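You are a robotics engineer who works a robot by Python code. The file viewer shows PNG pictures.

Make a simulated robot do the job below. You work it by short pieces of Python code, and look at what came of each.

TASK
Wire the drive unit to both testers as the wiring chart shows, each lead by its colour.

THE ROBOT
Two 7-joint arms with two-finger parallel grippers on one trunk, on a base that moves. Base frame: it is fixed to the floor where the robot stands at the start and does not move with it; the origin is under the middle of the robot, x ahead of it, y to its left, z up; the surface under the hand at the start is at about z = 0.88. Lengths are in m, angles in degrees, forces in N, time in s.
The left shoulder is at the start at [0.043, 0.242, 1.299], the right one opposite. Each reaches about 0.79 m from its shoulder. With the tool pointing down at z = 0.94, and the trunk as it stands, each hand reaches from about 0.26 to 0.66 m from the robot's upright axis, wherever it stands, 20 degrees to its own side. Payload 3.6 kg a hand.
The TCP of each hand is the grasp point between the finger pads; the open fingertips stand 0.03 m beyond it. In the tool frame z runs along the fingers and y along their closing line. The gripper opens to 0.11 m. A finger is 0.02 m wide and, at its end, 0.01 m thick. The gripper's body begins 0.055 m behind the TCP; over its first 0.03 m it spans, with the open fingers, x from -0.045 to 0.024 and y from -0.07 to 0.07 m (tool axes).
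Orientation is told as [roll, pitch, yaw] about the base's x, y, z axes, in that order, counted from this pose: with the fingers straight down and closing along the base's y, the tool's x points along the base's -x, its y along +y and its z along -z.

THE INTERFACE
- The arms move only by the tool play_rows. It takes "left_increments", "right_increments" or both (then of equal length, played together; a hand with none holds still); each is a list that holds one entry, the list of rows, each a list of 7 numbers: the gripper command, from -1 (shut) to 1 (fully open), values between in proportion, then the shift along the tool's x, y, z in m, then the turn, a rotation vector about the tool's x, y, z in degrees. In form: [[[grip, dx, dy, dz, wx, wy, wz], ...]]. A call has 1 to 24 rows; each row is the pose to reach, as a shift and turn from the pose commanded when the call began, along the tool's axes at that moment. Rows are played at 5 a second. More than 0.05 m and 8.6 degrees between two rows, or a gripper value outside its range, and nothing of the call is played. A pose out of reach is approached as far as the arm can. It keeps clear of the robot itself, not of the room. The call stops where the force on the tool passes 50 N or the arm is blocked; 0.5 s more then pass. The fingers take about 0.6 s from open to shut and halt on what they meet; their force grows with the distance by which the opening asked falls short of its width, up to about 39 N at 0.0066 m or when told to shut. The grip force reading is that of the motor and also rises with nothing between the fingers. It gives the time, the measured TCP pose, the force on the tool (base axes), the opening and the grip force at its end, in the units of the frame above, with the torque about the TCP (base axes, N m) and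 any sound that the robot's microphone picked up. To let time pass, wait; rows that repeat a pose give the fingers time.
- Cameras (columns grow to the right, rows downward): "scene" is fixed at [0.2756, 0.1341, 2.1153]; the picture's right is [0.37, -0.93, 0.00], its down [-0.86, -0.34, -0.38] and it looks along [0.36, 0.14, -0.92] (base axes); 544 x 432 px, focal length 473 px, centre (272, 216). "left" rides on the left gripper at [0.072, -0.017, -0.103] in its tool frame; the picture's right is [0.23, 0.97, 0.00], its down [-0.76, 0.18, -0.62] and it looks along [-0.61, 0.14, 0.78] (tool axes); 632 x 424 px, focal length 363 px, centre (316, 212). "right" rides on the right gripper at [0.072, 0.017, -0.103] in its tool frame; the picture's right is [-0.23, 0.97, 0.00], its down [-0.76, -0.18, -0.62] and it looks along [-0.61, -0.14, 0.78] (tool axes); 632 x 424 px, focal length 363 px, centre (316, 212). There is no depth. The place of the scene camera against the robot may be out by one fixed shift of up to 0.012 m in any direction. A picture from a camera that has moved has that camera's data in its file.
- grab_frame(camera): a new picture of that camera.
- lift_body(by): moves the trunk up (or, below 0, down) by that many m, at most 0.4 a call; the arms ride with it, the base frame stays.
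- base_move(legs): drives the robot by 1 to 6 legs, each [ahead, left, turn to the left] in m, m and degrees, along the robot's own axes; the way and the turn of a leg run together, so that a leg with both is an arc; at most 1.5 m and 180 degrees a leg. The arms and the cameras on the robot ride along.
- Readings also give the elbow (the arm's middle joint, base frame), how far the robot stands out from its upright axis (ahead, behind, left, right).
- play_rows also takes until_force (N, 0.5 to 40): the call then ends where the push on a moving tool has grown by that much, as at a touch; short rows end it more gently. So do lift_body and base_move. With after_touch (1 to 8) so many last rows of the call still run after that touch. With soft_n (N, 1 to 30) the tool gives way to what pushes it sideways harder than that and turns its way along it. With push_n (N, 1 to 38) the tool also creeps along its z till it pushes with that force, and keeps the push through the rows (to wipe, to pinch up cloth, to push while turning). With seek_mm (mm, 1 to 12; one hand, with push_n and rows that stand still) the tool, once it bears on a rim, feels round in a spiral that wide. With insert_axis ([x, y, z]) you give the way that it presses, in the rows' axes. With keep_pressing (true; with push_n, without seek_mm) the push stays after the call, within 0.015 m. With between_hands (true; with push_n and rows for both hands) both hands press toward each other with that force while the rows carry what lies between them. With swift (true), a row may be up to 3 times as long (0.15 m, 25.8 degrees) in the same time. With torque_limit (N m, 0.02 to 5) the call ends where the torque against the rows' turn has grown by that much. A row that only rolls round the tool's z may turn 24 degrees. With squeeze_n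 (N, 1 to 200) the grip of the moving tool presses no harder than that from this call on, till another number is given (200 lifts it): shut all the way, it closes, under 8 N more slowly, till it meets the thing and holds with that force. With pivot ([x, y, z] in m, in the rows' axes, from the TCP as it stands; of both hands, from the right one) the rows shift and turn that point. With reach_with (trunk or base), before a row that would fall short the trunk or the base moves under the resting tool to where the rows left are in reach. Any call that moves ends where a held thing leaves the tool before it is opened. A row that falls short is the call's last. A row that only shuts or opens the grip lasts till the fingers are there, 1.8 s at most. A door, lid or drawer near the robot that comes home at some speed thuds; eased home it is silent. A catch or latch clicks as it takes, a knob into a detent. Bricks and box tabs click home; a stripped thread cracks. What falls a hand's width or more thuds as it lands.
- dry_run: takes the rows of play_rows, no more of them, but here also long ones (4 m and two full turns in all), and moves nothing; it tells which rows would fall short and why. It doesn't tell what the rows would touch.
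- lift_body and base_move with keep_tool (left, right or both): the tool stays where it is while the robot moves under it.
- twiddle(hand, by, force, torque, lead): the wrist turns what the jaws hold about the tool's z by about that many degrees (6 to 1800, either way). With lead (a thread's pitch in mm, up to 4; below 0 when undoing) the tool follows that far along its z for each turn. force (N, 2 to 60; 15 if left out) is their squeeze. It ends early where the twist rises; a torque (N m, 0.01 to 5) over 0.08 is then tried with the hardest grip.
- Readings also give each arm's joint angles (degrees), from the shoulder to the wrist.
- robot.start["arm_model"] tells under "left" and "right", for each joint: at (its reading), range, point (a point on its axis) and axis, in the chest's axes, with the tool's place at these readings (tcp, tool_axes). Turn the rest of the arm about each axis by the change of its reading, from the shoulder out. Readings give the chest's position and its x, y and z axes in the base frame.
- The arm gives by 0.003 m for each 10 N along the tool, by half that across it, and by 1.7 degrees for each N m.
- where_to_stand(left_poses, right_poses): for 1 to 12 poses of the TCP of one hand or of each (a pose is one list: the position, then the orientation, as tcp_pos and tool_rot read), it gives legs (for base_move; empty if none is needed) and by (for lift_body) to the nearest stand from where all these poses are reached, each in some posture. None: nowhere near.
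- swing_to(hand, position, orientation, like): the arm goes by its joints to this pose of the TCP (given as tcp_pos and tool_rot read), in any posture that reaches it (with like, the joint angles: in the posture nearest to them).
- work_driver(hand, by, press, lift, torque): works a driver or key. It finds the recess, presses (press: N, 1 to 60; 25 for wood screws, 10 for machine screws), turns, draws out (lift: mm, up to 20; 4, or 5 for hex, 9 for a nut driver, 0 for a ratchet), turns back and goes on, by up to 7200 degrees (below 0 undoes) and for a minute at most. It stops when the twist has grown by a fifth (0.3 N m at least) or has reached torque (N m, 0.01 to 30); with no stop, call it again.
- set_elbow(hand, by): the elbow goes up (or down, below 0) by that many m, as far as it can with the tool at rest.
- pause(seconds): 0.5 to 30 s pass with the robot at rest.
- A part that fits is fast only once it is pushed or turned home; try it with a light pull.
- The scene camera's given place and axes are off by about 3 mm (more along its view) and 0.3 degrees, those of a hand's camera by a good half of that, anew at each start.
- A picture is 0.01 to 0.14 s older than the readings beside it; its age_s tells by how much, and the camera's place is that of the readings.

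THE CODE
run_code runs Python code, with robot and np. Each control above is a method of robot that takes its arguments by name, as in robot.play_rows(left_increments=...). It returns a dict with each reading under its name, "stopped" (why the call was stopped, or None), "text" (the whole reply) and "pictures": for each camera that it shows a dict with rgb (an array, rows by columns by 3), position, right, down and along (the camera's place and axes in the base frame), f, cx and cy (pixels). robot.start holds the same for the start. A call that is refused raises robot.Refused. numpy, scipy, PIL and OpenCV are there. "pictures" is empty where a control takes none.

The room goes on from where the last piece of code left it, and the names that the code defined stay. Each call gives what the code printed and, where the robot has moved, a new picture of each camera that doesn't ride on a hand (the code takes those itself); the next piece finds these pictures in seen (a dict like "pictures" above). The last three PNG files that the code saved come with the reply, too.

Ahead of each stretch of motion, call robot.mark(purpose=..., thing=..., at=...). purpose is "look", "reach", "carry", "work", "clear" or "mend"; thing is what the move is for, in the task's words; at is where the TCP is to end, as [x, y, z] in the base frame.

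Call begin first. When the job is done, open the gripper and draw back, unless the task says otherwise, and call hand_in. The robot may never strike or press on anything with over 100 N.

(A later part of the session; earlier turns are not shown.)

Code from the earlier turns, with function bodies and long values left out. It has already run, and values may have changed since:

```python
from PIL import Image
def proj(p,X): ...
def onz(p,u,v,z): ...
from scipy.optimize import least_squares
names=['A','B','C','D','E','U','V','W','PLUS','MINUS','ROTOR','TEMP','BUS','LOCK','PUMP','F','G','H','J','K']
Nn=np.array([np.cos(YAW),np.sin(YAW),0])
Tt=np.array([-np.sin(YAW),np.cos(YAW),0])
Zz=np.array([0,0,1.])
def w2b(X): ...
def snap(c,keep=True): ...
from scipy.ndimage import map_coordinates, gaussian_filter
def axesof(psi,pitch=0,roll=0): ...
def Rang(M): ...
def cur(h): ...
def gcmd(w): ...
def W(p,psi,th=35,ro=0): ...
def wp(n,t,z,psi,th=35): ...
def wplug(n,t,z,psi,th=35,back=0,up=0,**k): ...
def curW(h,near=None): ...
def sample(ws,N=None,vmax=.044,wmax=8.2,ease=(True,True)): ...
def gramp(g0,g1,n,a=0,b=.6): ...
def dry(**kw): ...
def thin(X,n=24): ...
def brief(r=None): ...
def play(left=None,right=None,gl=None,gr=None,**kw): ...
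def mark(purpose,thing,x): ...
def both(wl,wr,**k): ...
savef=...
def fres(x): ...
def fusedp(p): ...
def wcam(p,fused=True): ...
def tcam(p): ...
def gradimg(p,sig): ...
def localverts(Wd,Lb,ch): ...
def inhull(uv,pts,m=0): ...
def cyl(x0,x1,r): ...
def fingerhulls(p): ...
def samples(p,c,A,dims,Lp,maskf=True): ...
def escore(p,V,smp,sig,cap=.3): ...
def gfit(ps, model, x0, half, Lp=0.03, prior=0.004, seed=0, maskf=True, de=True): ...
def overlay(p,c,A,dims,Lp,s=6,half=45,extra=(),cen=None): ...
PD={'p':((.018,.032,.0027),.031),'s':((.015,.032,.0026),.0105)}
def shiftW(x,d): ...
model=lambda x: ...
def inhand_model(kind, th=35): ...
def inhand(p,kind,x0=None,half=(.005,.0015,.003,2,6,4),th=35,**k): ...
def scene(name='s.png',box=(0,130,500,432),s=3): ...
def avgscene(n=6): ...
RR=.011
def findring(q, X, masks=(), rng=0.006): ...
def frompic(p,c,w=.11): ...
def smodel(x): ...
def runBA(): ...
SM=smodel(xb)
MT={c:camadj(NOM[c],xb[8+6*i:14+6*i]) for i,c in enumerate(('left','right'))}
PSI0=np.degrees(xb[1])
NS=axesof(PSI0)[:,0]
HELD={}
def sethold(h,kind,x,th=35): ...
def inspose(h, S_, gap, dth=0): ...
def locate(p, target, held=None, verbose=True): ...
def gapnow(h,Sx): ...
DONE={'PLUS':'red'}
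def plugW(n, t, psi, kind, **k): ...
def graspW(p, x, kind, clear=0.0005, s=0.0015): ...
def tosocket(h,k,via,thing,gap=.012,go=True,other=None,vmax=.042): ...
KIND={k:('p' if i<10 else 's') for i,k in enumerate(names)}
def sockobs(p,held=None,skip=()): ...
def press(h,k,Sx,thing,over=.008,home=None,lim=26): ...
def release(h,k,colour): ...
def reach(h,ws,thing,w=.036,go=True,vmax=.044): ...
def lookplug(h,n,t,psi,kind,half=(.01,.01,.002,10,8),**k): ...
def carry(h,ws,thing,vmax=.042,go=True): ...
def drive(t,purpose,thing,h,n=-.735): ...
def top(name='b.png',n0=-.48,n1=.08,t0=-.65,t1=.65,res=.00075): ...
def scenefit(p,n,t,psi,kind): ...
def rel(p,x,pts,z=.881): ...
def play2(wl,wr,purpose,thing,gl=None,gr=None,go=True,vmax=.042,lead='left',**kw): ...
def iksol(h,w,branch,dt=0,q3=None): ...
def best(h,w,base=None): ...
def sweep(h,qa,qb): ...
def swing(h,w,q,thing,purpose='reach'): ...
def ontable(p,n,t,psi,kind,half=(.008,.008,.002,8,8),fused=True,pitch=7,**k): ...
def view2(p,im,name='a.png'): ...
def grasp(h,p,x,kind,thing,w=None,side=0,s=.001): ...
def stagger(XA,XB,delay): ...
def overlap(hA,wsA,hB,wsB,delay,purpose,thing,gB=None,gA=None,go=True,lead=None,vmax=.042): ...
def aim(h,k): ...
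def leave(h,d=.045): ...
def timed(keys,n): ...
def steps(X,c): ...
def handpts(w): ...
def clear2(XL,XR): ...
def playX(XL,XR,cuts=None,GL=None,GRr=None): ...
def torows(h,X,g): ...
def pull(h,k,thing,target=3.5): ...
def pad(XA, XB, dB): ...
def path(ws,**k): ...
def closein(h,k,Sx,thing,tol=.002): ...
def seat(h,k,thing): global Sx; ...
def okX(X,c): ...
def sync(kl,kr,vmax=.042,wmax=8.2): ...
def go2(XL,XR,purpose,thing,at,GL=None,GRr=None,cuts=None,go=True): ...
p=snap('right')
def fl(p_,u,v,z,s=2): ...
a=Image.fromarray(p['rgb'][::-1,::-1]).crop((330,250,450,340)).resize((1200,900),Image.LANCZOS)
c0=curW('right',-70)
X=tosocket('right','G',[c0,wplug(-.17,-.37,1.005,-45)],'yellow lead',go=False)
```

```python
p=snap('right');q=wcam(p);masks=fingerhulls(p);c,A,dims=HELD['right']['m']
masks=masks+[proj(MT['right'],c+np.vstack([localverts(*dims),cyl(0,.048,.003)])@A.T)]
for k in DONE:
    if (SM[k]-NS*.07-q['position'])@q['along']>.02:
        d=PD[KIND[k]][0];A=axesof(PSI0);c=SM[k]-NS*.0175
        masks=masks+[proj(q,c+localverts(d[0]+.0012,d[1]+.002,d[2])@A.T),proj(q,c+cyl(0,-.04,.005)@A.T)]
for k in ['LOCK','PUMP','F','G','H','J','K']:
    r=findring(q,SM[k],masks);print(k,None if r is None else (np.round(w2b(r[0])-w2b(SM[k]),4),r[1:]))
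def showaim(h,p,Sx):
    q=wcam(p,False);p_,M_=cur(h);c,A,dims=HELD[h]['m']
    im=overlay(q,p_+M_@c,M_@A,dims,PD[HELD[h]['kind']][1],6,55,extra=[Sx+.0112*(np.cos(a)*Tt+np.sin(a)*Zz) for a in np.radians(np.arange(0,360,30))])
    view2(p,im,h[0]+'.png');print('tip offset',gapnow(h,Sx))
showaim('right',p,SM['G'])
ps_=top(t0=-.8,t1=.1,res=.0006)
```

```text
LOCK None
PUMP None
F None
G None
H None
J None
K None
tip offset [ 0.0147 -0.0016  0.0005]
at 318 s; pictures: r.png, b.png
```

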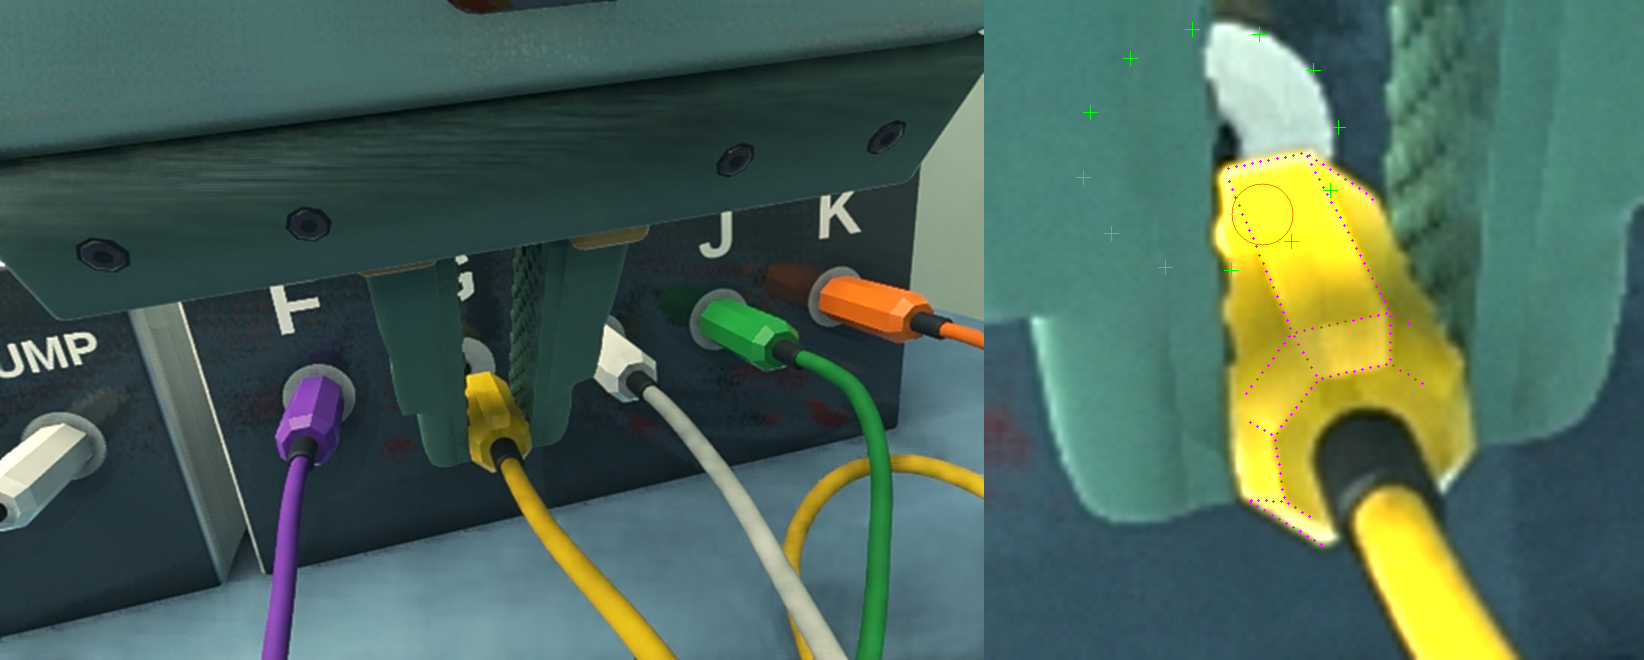

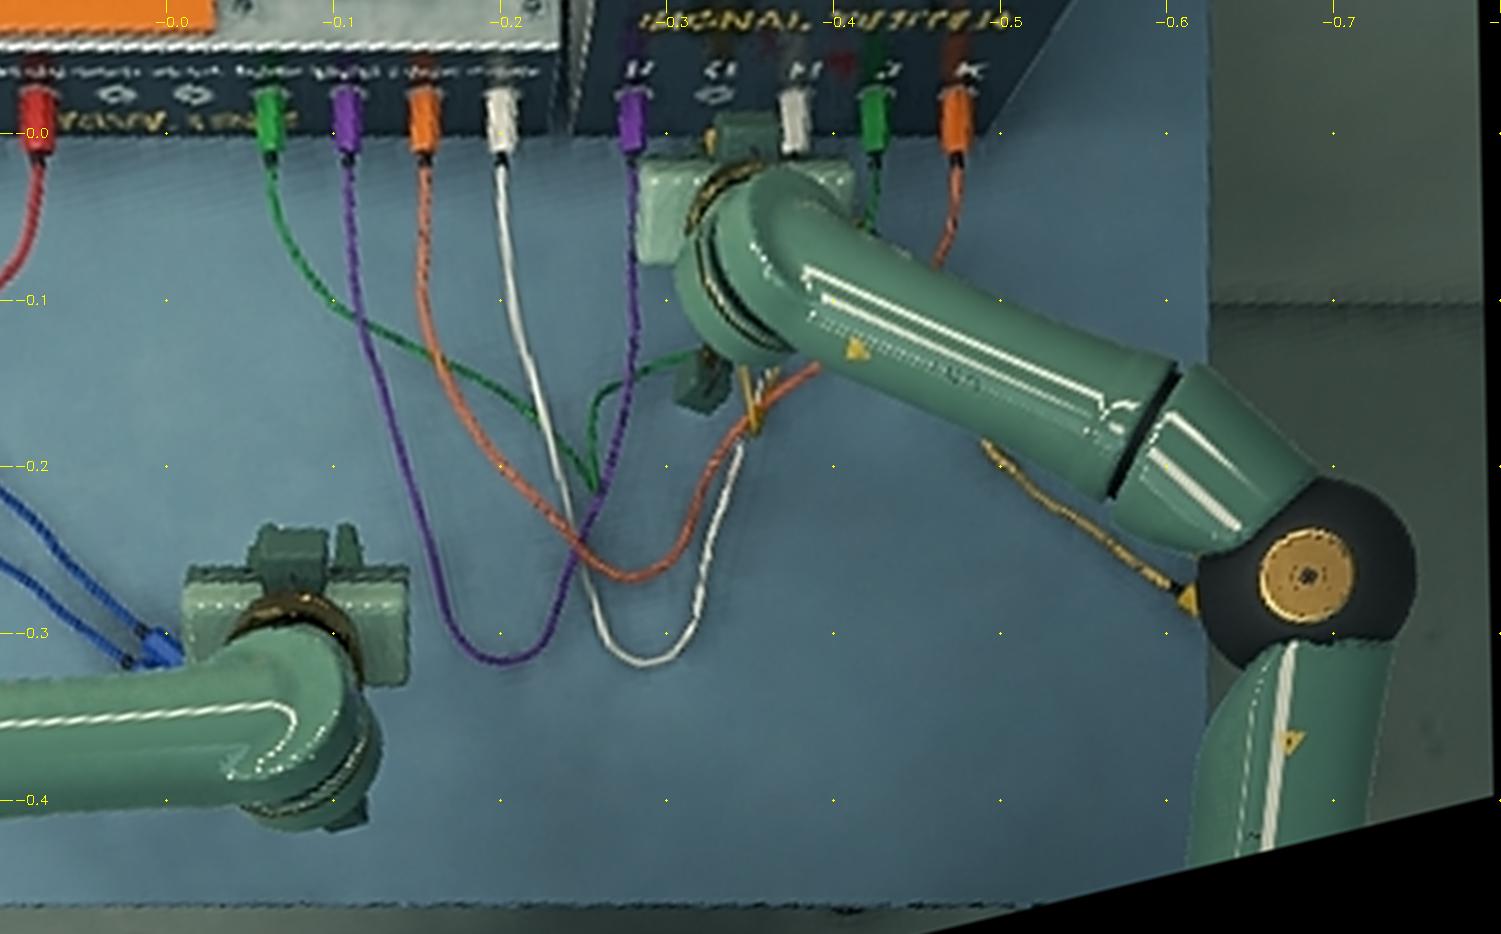

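```python
def allmasks(p,q,held):
    masks=fingerhulls(p)
    if held is not None:
        c,A,dims=held;masks=masks+[proj(MT[p['cam']],c+np.vstack([localverts(*dims),cyl(0,.048,.003)])@A.T)]
    for k in DONE:
        if (SM[k]-NS*.07-q['position'])@q['along']>.02:
            d=PD[KIND[k]][0];A=axesof(PSI0);c=SM[k]-NS*.0175
            masks=masks+[proj(q,c+localverts(d[0]+.0012,d[1]+.002,d[2])@A.T),proj(q,c+cyl(0,-.04,.005)@A.T)]
    return masks
def locate2(p,target,held=None,verbose=True):
    q=wcam(p,False);masks=allmasks(p,wcam(p),held);g=q['rgb'].astype(float).mean(2)
    an=np.radians(np.arange(0,360,5));D=np.cos(an)[:,None]*Tt+np.sin(an)[:,None]*Zz
    ks=[k for k in names if (SM[k]-q['position'])@q['along']>.05 and -5<proj(q,SM[k])[0]<637 and abs((SM[k]-SM[target])@Tt)<.15]
    def samp(Pw):
        uv=proj(q,Pw.reshape(-1,3));ok=(uv[:,0]>1)&(uv[:,0]<g.shape[1]-1)&(uv[:,1]>1)&(uv[:,1]<g.shape[0]-1)
        for H in masks: ok&=~inhull(H,uv,1.)
        return map_coordinates(g,[uv[:,1]-.5,uv[:,0]-.5],order=1,mode='nearest').reshape(Pw.shape[:-1]),ok.reshape(Pw.shape[:-1])
    o=np.arange(-.005,.00501,.0005);S=np.array([SM[k] for k in ks]);sh=o[:,None,None]*Tt+o[None,:,None]*Zz
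    P=lambda r:(sh[:,:,None,None,:]+S[:,None,:]+D*r)
    a,k1=samp(P(RR-.001));b,k2=samp(P(RR+.001));sc=((np.log(a+10)-np.log(b+10)).clip(-.5,.6)*(k1&k2)).sum((2,3))
    i,j=np.unravel_index(np.argmax(sc),sc.shape);x=sh[i,j].copy();rs=np.arange(RR-.0016,RR+.00161,.0001)
    for it in range(3):
        E=[]
        for k in ks:
            v,ok=samp(SM[k]+x+D[:,None,:]*rs[None,:,None]);ok=ok.all(1);hi=v[:,:5].mean(1);lo=v[:,-5:].mean(1);ok&=(hi>lo*1.4)
            f=((v-lo[:,None])/(hi-lo+1e-6)[:,None]).clip(0,1);r=rs[0]+(f.sum(1)-.5)*.0001
            E+=[(k,SM[k]+x+D[m]*r[m]) for m in np.where(ok)[0]]
        Pe=np.array([e[1] for e in E]);Ce=np.array([SM[e[0]] for e in E]);ry=Pe-q['position'];w=np.array([2. if e[0]==target else 1. for e in E])
        def f(y):
            C=Ce+y;s=((C-q['position'])@NS)/(ry@NS);return np.r_[w*(np.linalg.norm(q['position']+ry*s[:,None]-C,axis=1)-RR)/.0003,y/.0015]
        s_=least_squares(f,x,x_scale=1e-3,loss='soft_l1');x=s_.x
    cnt={k:sum(e[0]==k for e in E) for k in ks}
    if verbose: print('arcs',cnt,'shift',np.round([x@Nn,x@Tt,x[2]],4),'rms',round(float(np.std(s_.fun)),2))
    return SM[target]+x,{k:v for k,v in cnt.items() if v}
Sx,ob=locate2(p,'G',HELD['right']['m']);showaim('right',p,Sx)
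```

```text
arcs {'PUMP': 34, 'F': 39, 'G': 16, 'H': 3, 'J': 38, 'K': 37} shift [-0.001   0.0007  0.0012] rms 0.43
tip offset [ 0.0137 -0.0024 -0.0007]
at 318 s; pictures: r.png
```

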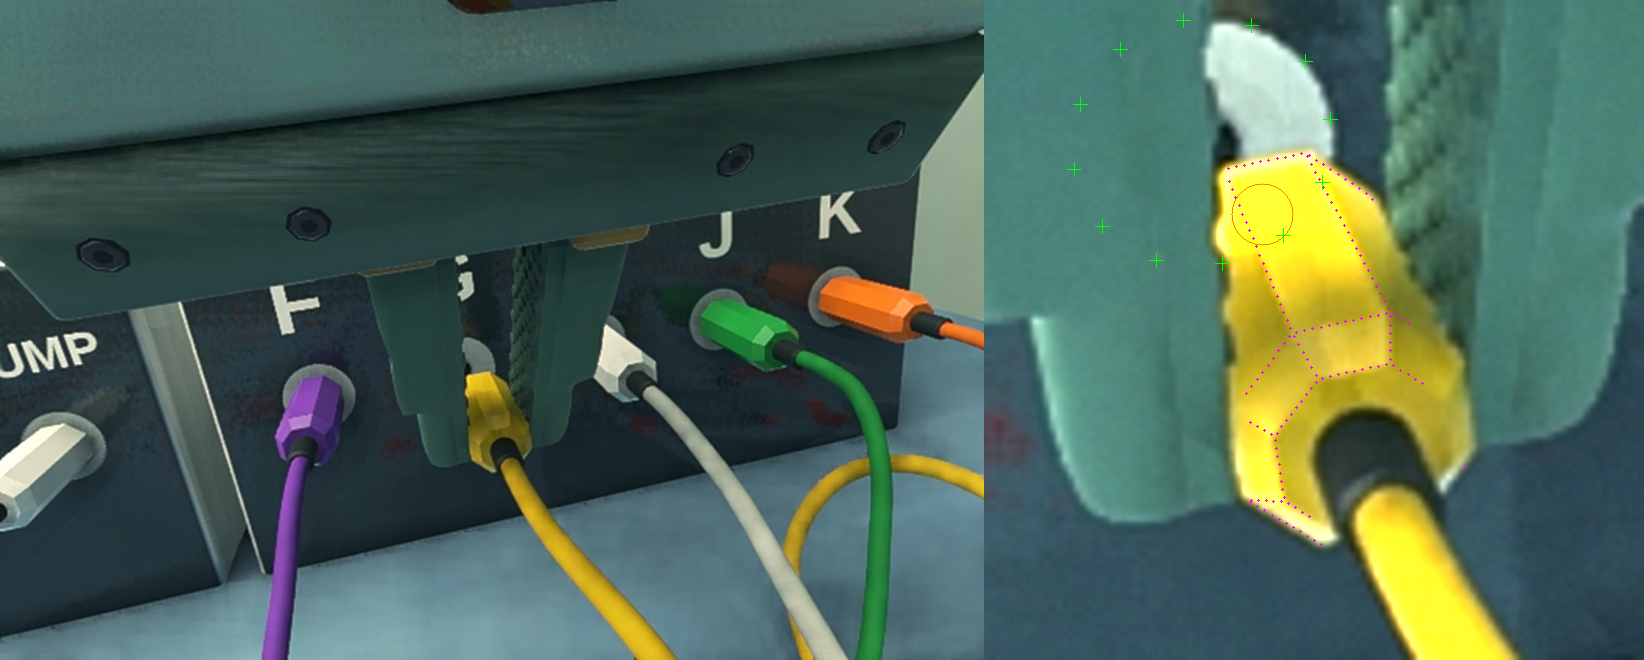

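```python
locate1=locate;locate=locate2
print(seat('right','G','yellow lead'))
ps_=top(t0=-.8,t1=.1,res=.0006)
```

```text
in hand [-0.0027  0.0003  0.002  -0.0352  0.5307  0.6887] 0.5914432368231759
arcs {'PUMP': 24, 'F': 36, 'G': 14, 'H': 10, 'J': 41, 'K': 38} shift [-0.0008 -0.      0.0016] rms 0.52
tip offset [ 0.0055 -0.0001  0.0004]
press: None ['heard: snap'] F [-18.8  -1.4   2.7] T [-0.09, 0.32, 0.02] tip [-0.0082  0.001  -0.0001]
pull: F [2.4 1.4 2.6] [] tip [-0.0073  0.0005  0.0008] ['PUMP', 'F', 'G', 'H', 'J', 'K']
True
at 322 s; pictures: scene, r.png, a.png, b.png
```

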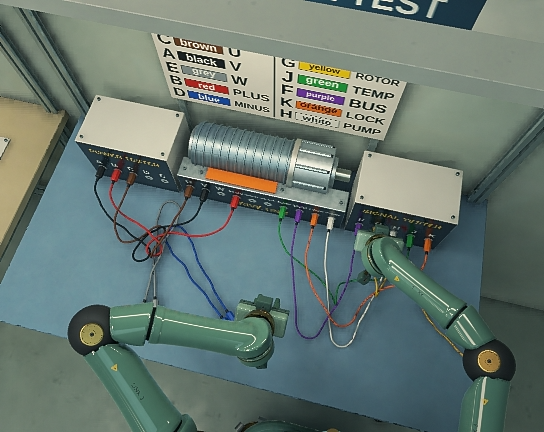

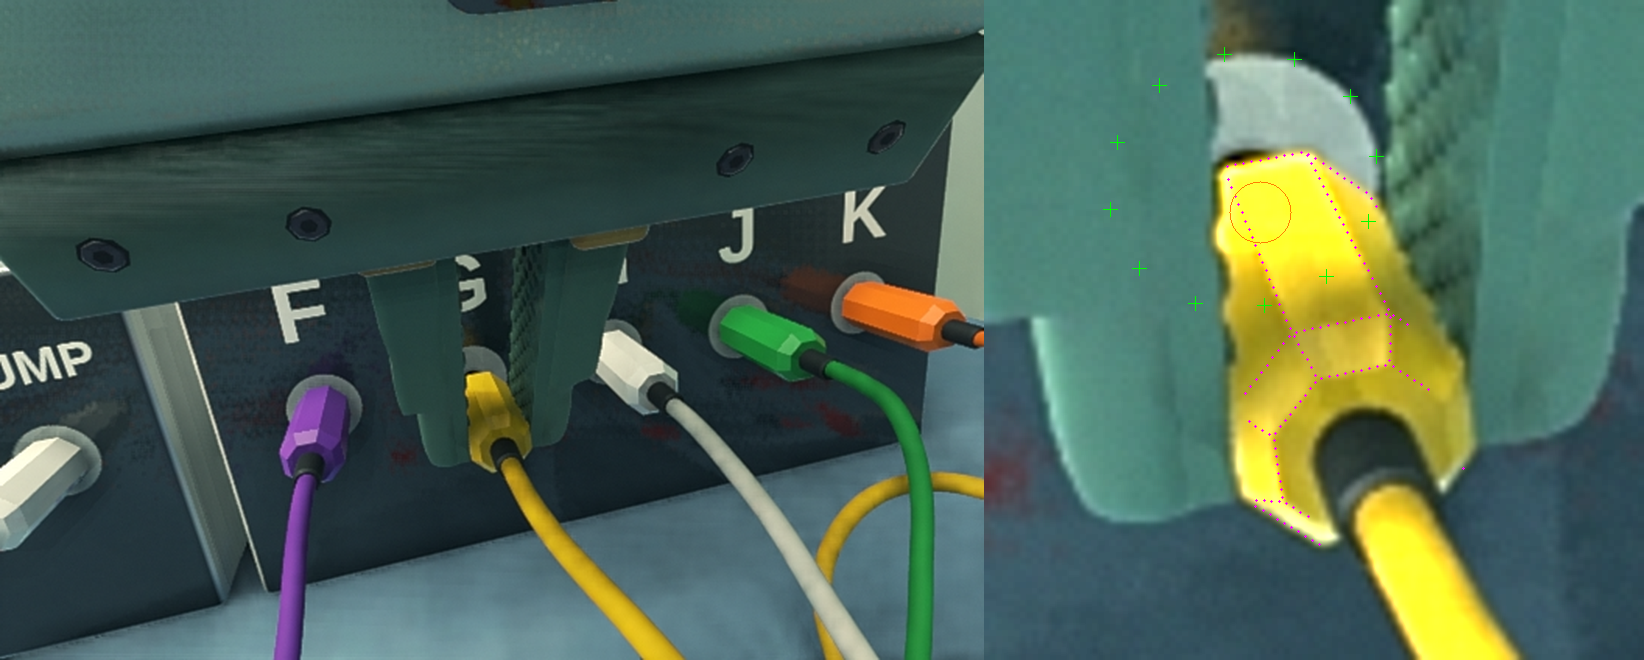

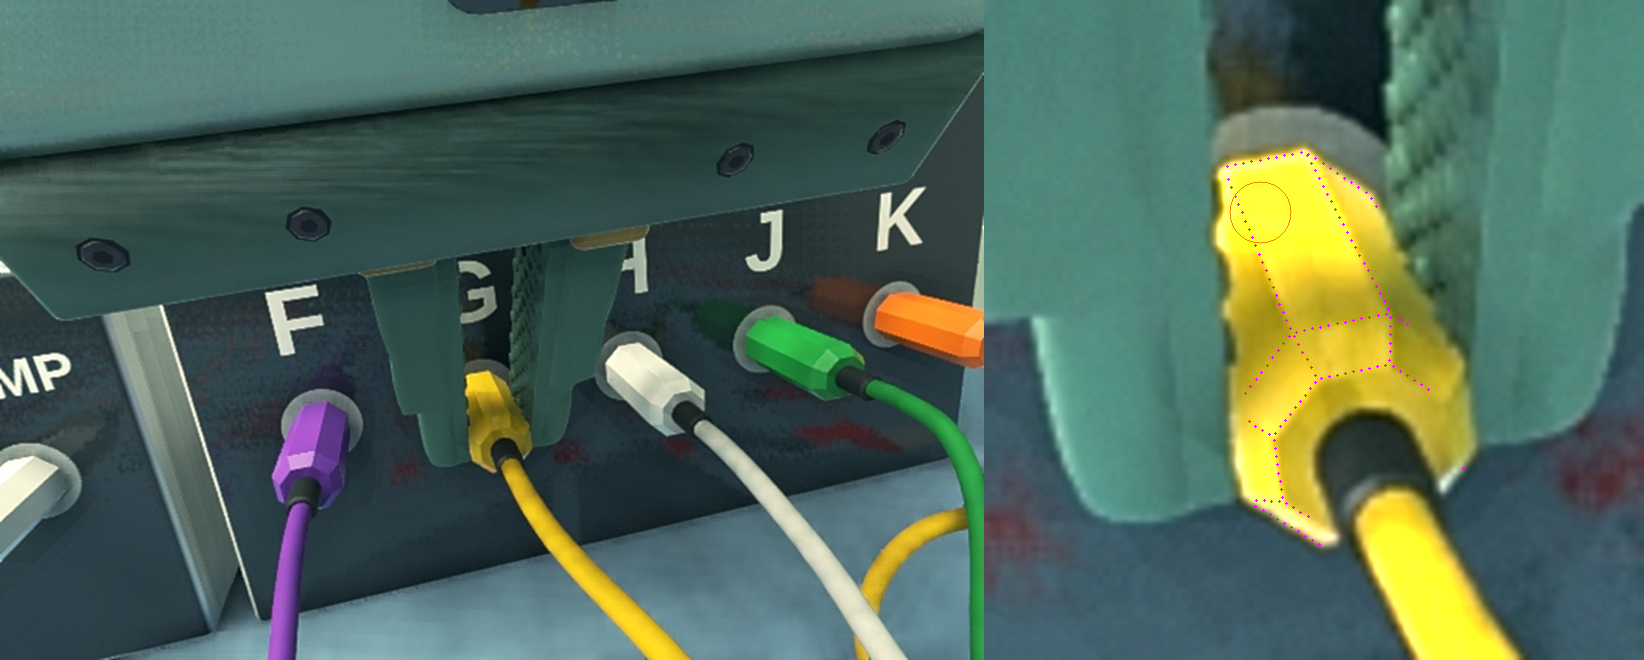

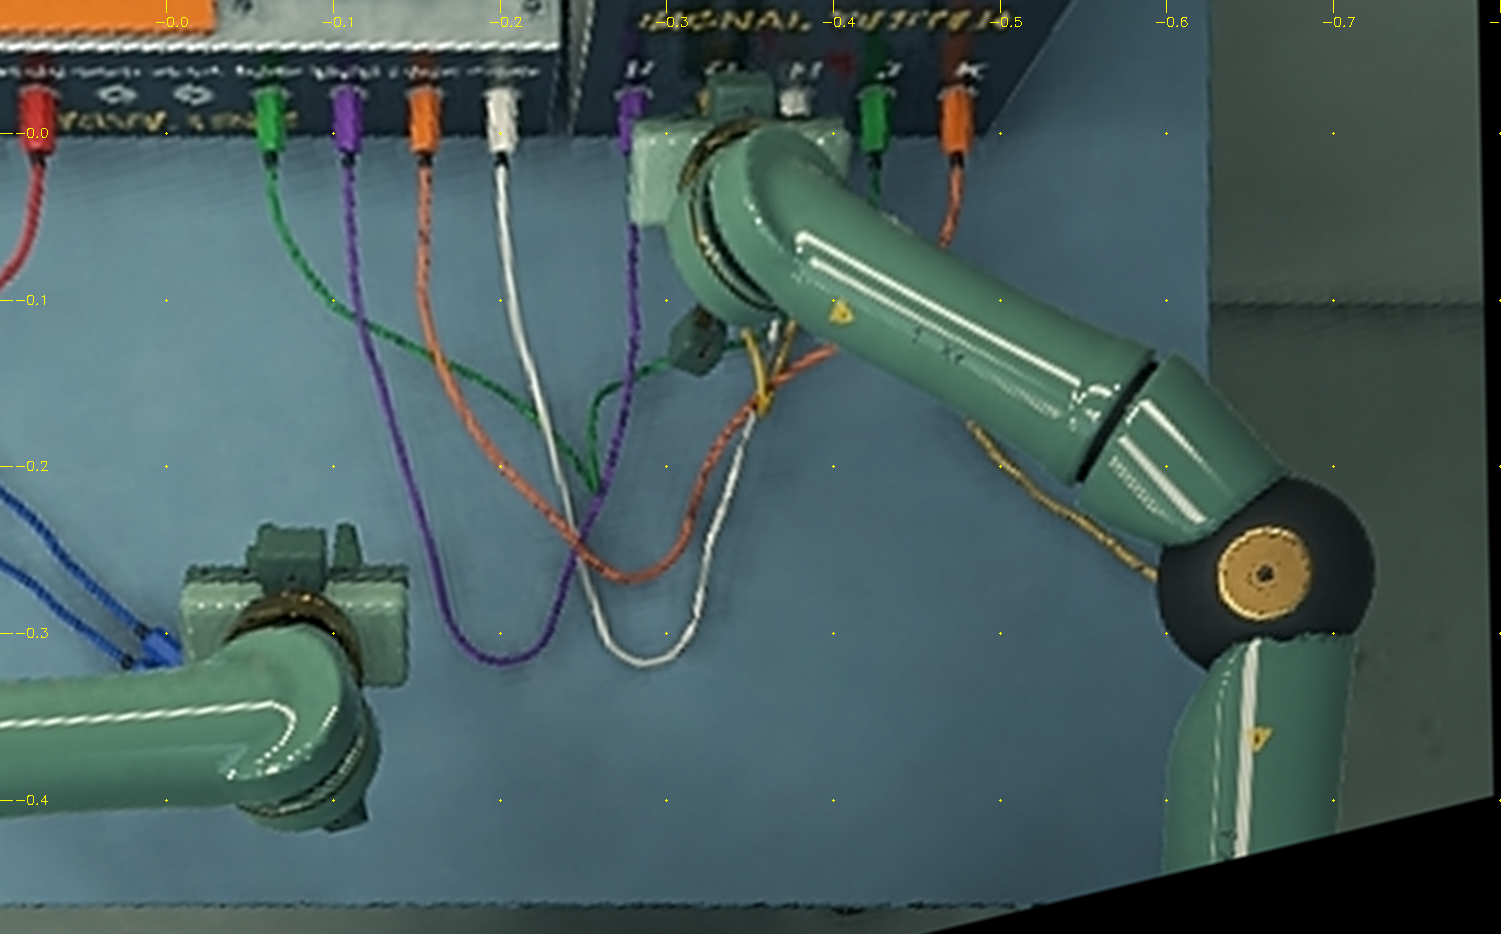

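```python
ws=release('right','G','yellow')
pre=plugW(-.282,-.617,-127,'s',back=.03,up=.018)
ok=reach('right',ws+[wp(-.16,-.42,1.05,-35),wp(-.23,-.54,1.03,-90),pre],'yellow lead',w=.031,vmax=.042)
p,x,e=lookplug('right',-.282,-.617,-127,'s',half=(.012,.012,.003,14,12))
```

```text
19 every row is in reach
  > right joints allow a turn about the tool's z of: [240.0, -130.0]
left tcp [-0.2876 -0.0911  1.0234] ang [ 0.1 34.7 -0.2] F [-0.3  0.1  0.4] w 0.0308 gf 0.0 q [ 137   51 -117  142 -137   88 -111] elb [-0.45  0.18  1.25]
right tcp [-0.2615 -0.5899  0.953 ] ang [-126.8   35.     0.1] F [ 0.4 -0.1  0. ] w 0.0306 gf 0.1 q [ 121   37 -123   97 -124  130  -48] elb [-0.39 -0.7   1.21]
t 327.2 base [-0.7284 -0.2811] 7.5 chest z 1.1373
plug [  -0.2878   -0.6191    0.8868 -122.3636   -1.152    -0.647 ] 0.6485615438178559
at 327 s; pictures: scene, a.png
```

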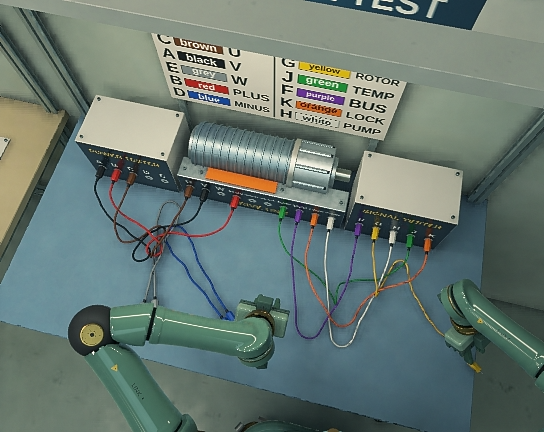

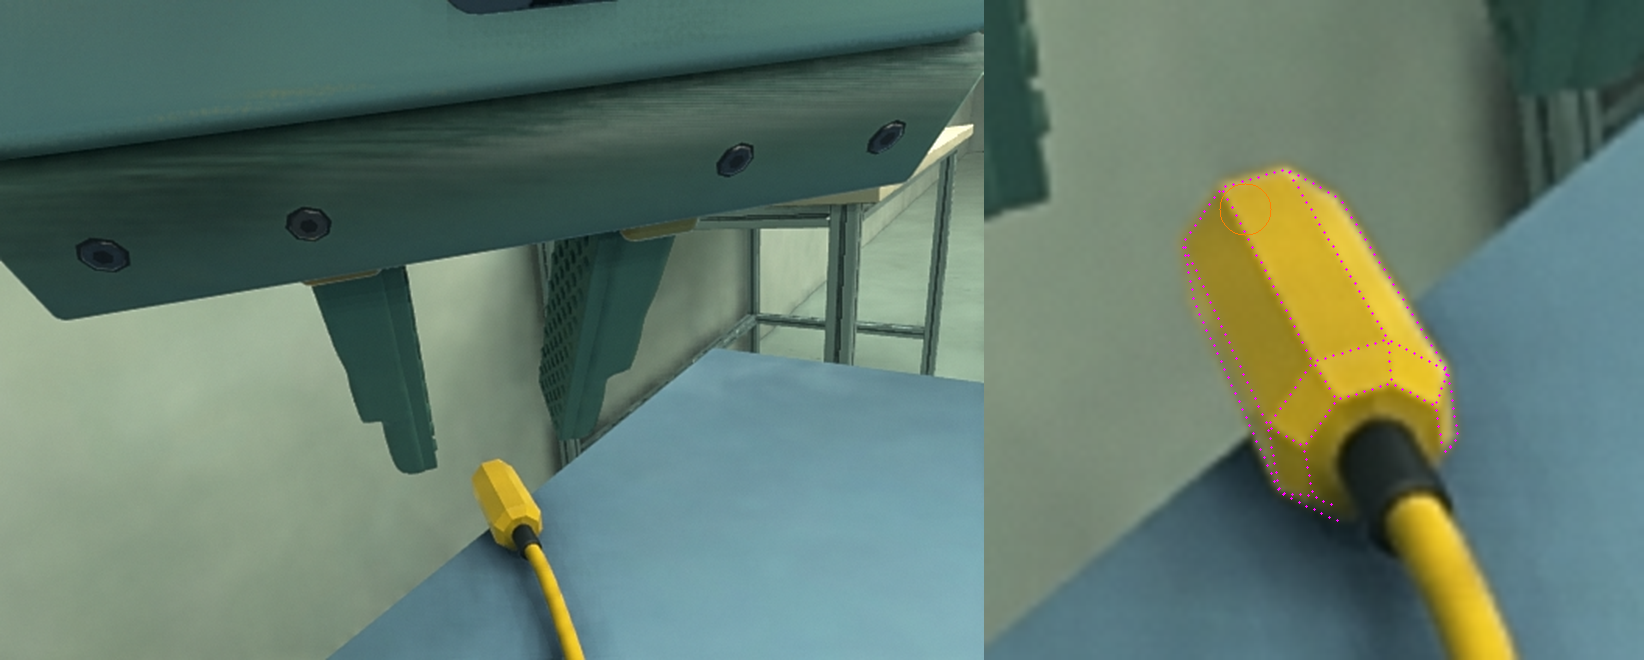

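```python
ok=grasp('right',p,x,'s','yellow lead');print(ok)
c0=curW('right',-122)
ws=[c0,shiftW(c0,Zz*.025-Nn*.012-Tt*.008),wplug(-.445,-.70,.97,-115),wplug(-.42,-.60,1.06,-65),wplug(-.31,-.47,1.07,0)]
X=sample(ws,vmax=.04);print(len(X),dry(right=thin(X)));ps_=top(t0=-.8,t1=.1,res=.0006)
```

```text
down: F [-1.6 -0.2  2.1] z 0.9113 above aim 0.0010 stopped in row 9 (ri
  > right joints allow a turn about the tool's z of: [240.0, -130.0]
left tcp [-0.2876 -0.0911  1.0234] ang [ 0.1 34.7 -0.2] F [-0.2 -0.1 -0.2] w 0.0308 gf 0.1 q [ 138   51 -117  143 -136   88 -111] elb [-0.45  0.19  1.25]
right tcp [-0.2811 -0.6062  0.9109] ang [-122.3   34.9   -0.1] F [ 0.3  0.2 -0.3] w 0.0138 gf 38.7 q [ 117   42 -123  102 -128  125  -46] elb [-0.39 -0.72  1.18]
t 331.0 base [-0.7284 -0.2811] 7.5 chest z 1.1358
in hand [-0.0023  0.0002  0.0017  0.2116 -0.7566 -1.5174] 0.5431960752721009
True
21 right hand would fall short: row 8, 9, 10, 11, 12, 13, 14, 15, 16, 17, 18, 19, 20, 21 (row 8: joint 4 at its end (1 is at the shoulder); short by 0.025 m and 8.0 degrees; another posture of the arm reaches the last pose; with reach_with the robot looks for a place from which the rows are in reach)
at 331 s; pictures: scene, a.png, b.png
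```

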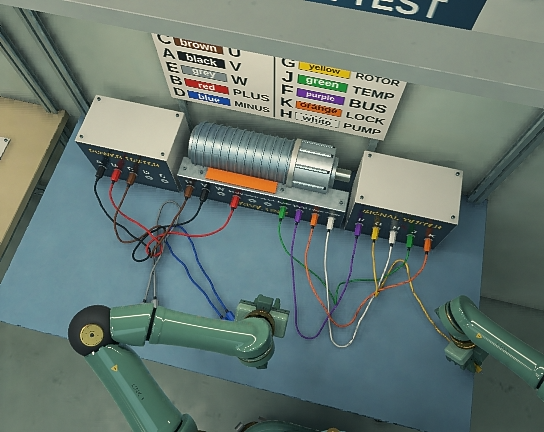

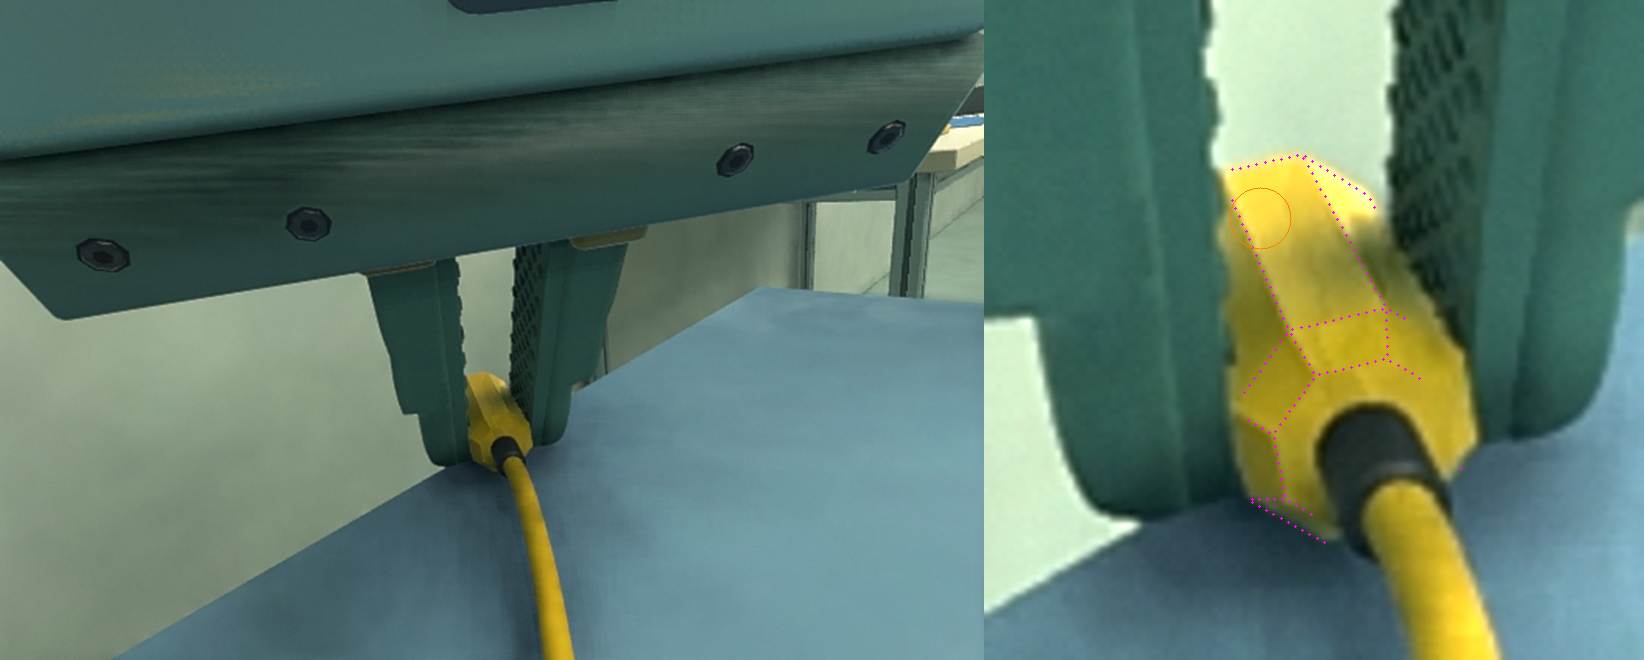

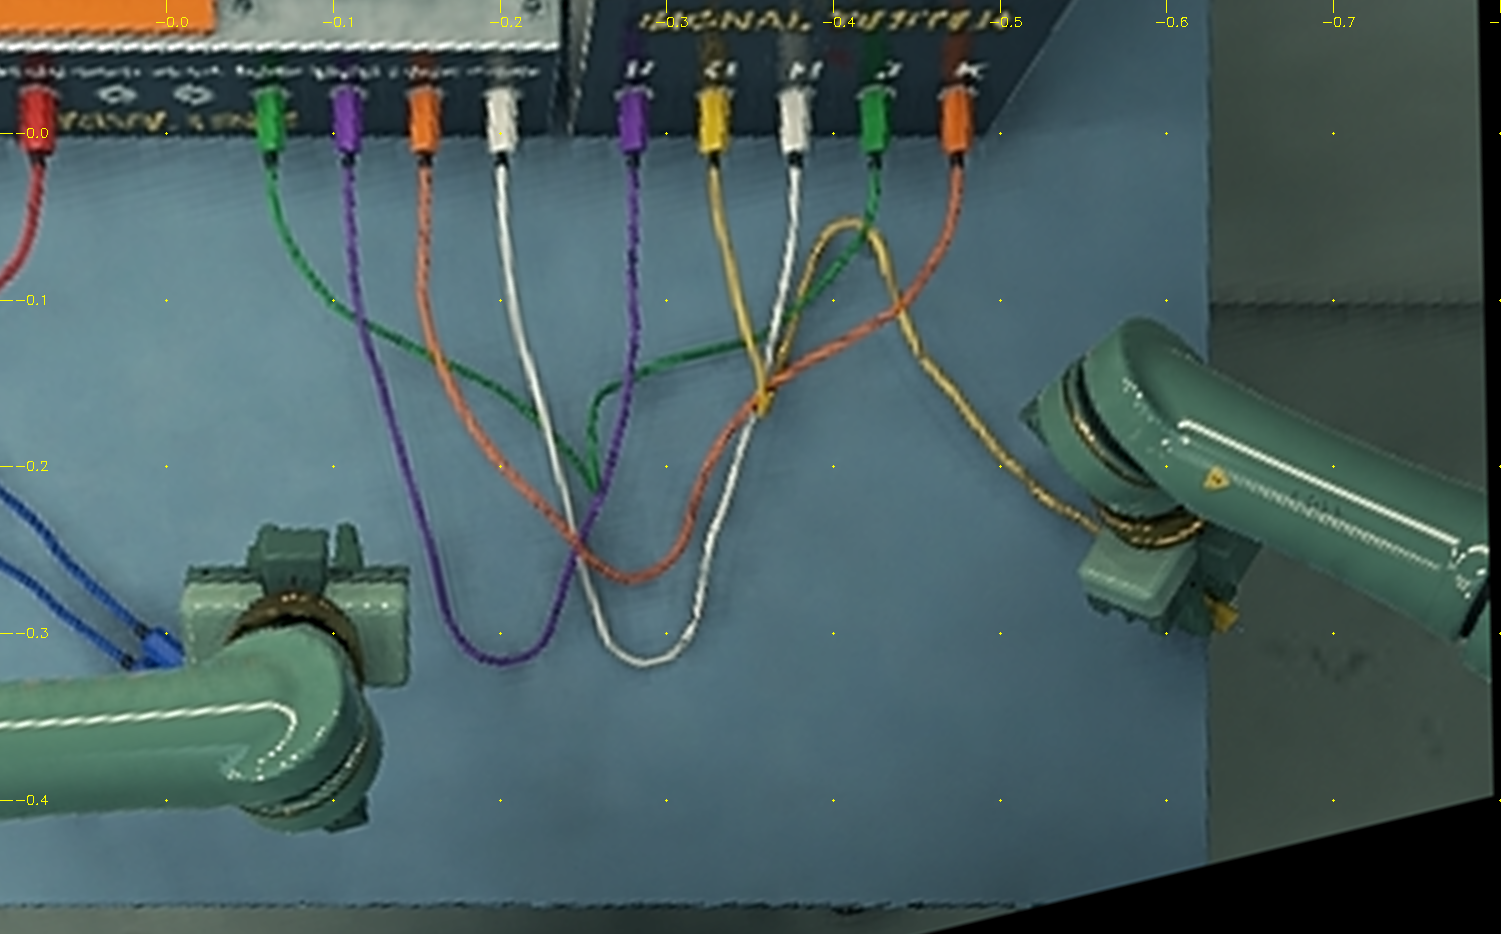

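```python
ws=[c0,shiftW(c0,Zz*.025-Nn*.01-Tt*.01),wplug(-.39,-.755,.97,-120),wplug(-.32,-.62,1.07,-65),wplug(-.26,-.46,1.09,0)]
X=sample(ws,vmax=.04);t=dry(right=thin(X));print(len(X),t)
D_=[round(float(np.linalg.norm(w[:3]-(SM['G']-NS*.055))),3) for w in X];print(D_)
k=int(np.argmax(D_))+1
if 'every' in t:
    mark('carry','yellow lead to ROTOR',X[-1]);playX(None,X[:k]);ps_=top(t0=-.8,t1=.1,res=.0006)
```

```text
22 every row is in reach
[0.37, 0.394, 0.431, 0.469, 0.507, 0.533, 0.518, 0.501, 0.483, 0.466, 0.45, 0.434, 0.418, 0.403, 0.388, 0.374, 0.36, 0.347, 0.335, 0.323, 0.314, 0.31]
  > right joints allow a turn about the tool's z of: [260.0, -90.0]
left tcp [-0.2876 -0.091   1.0232] ang [ 0.1 34.6 -0.2] F [-1.2  0.2  0.7] w 0.0308 gf 0.0 q [ 138   51 -117  143 -136   88 -111] elb [-0.45  0.18  1.25]
right tcp [-0.3806 -0.7403  0.9999] ang [-119.4   35.1   -0.2] F [ 0.3 -0.8 -0.2] w 0.0138 gf 38.9 q [ 156   72 -147  124 -150  146  -78] elb [-0.56 -0.82  1.21]
t 332.7 base [-0.7284 -0.2811] 7.5 chest z 1.1335
at 333 s; pictures: scene, b.png
```

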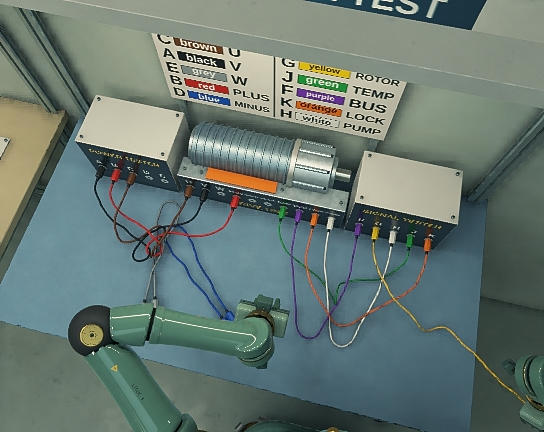

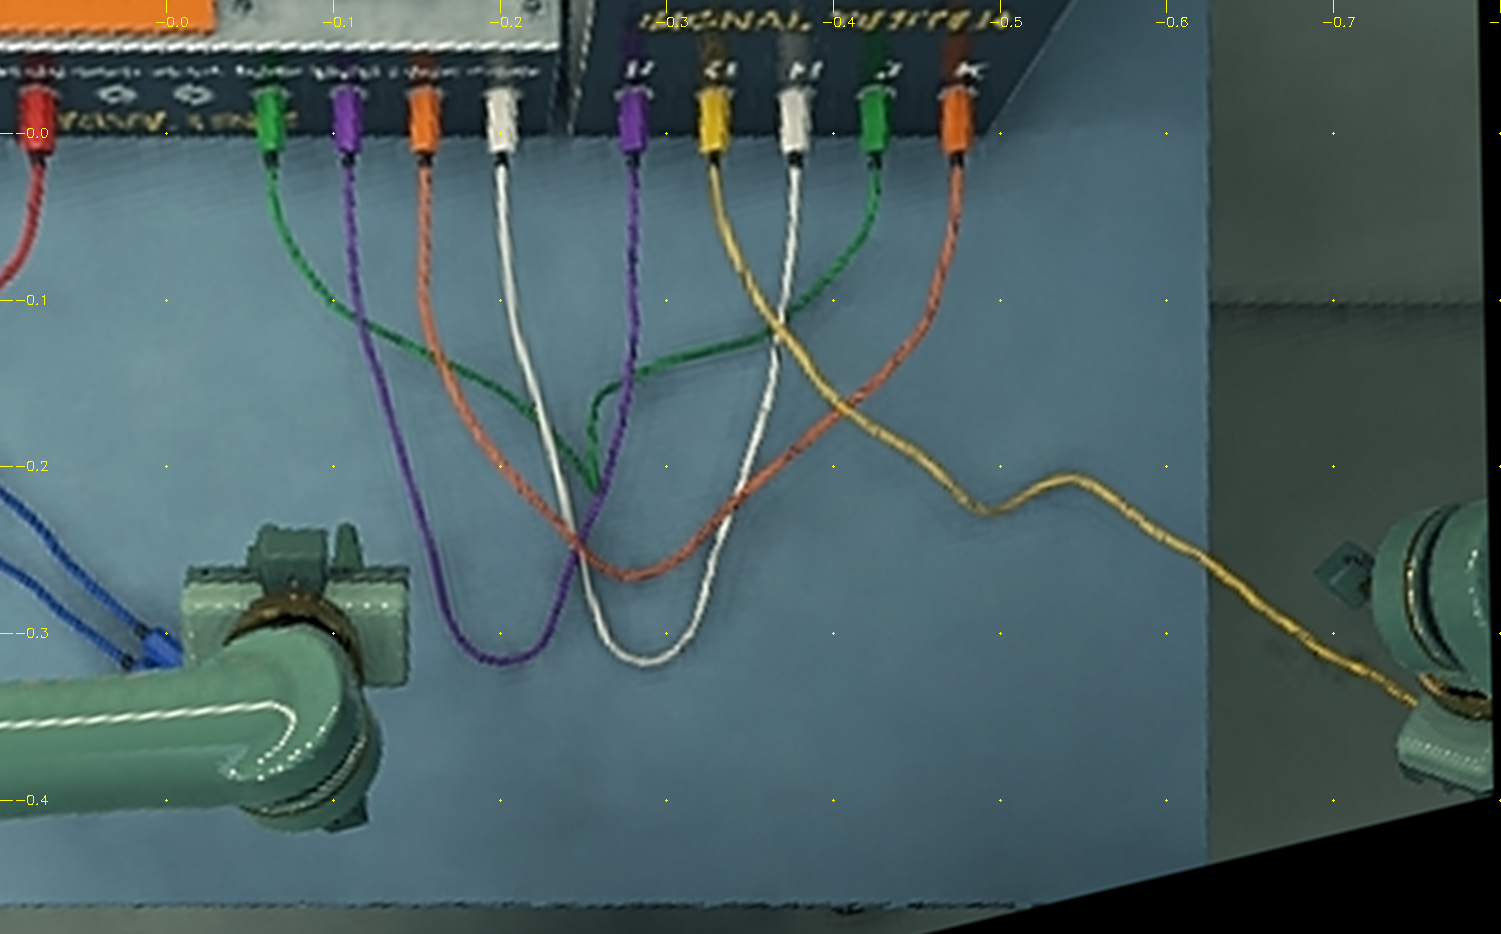

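```python
c0=curW('right',-120)
X=sample([c0,wplug(-.33,-.63,1.12,-70),wplug(-.25,-.46,1.19,0)],vmax=.04);t=dry(right=thin(X));print(len(X),t)
for nm,a in (('b1',(-.327,.012,232)),('b2',(-.31,0,232)),('g1',(-.353,.227,182)),('g2',(-.33,.198,198))):
    for h in ('left','right'): print(nm,h,best(h,plugW(*a,'p',back=.02,up=.015),.14))
if 'every' in t:
    mark('carry','yellow lead to ROTOR',X[-1])
    if playX(None,X): r=drive(.14,'carry','yellow lead to ROTOR','right',n=-.73);print(r['stopped'])
ps_=top();savef(snap('left'),'l.png',2)
```

```text
17 every row is in reach
b1 left +  32 [ 97   9 -90  88 -89  79 103] | -  29 [  81    6  -70   88  127 -101  -19]
b1 right +  26 [ 121    8 -120   93  -97  118  -19] | -   1 [ 121    8 -120   93  163 -118 -120]
b2 left +  28 [ 97   6 -90  82 -88  81  99] | -  26 [  82    3  -70   82  127 -101  -22]
b2 right +  26 [ 120   10 -120   90 -101  121  -24] | -   1 [ 120   10 -120   90  162 -121 -121]
g1 left +  41 [ 108   25 -105   96  -87  109   33] | -   1 [  97   27  -90   96  162 -123  -63]
g1 right +  14 [  97   -8  -90   64 -105  125   29] | -   3 [  84  -10  -70   64  161 -150  -41]
g2 left +  49 [ 97  27 -90  92 -96 112  47] | -   6 [  97   27  -90   92  158 -112  -59]
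g2 right +  11 [  97  -12  -90   56 -123  143   -3] | -   1 [ 121  -21 -135   56 -162 -113 -109]
  > right joints allow a turn about the tool's z of: [340.0, -30.0]
left tcp [-0.2875 -0.0912  1.0233] ang [ 0.1 34.7 -0.2] F [0.2 0.9 0.8] w 0.0308 gf 0.1 q [ 138   51 -117  143 -136   88 -111] elb [-0.45  0.18  1.25]
right tcp [-0.2661 -0.4602  1.2131] ang [ 0.2 35.2 -0.1] F [ 0.1 -0.3 -0.5] w 0.0138 gf 39.1 q [ 148   45  -96  118 -115  107 -142] elb [-0.47 -0.72  1.31]
t 336.5 base [-0.7284 -0.2811] 7.5 chest z 1.135
left tcp [-0.2936  0.3347  1.0215] ang [ 0.5 34.7 -0.1] F [ 0.6 -1.6 -0.5] w 0.0308 gf 0.1 q [ 138   51 -117  143 -136   88 -111] elb [-0.46  0.61  1.25]
right tcp [-0.2689 -0.0331  1.212 ] ang [ 0.4 35.2 -0.1] F [0.5 0.  0.3] w 0.0138 gf 39.0 q [ 148   45  -96  118 -115  107 -142] elb [-0.47 -0.3   1.31]
t 339.4 base [-0.7299  0.1419] 7.9 chest z 1.1346
None
at 340 s; pictures: scene, b.png, l.png
```

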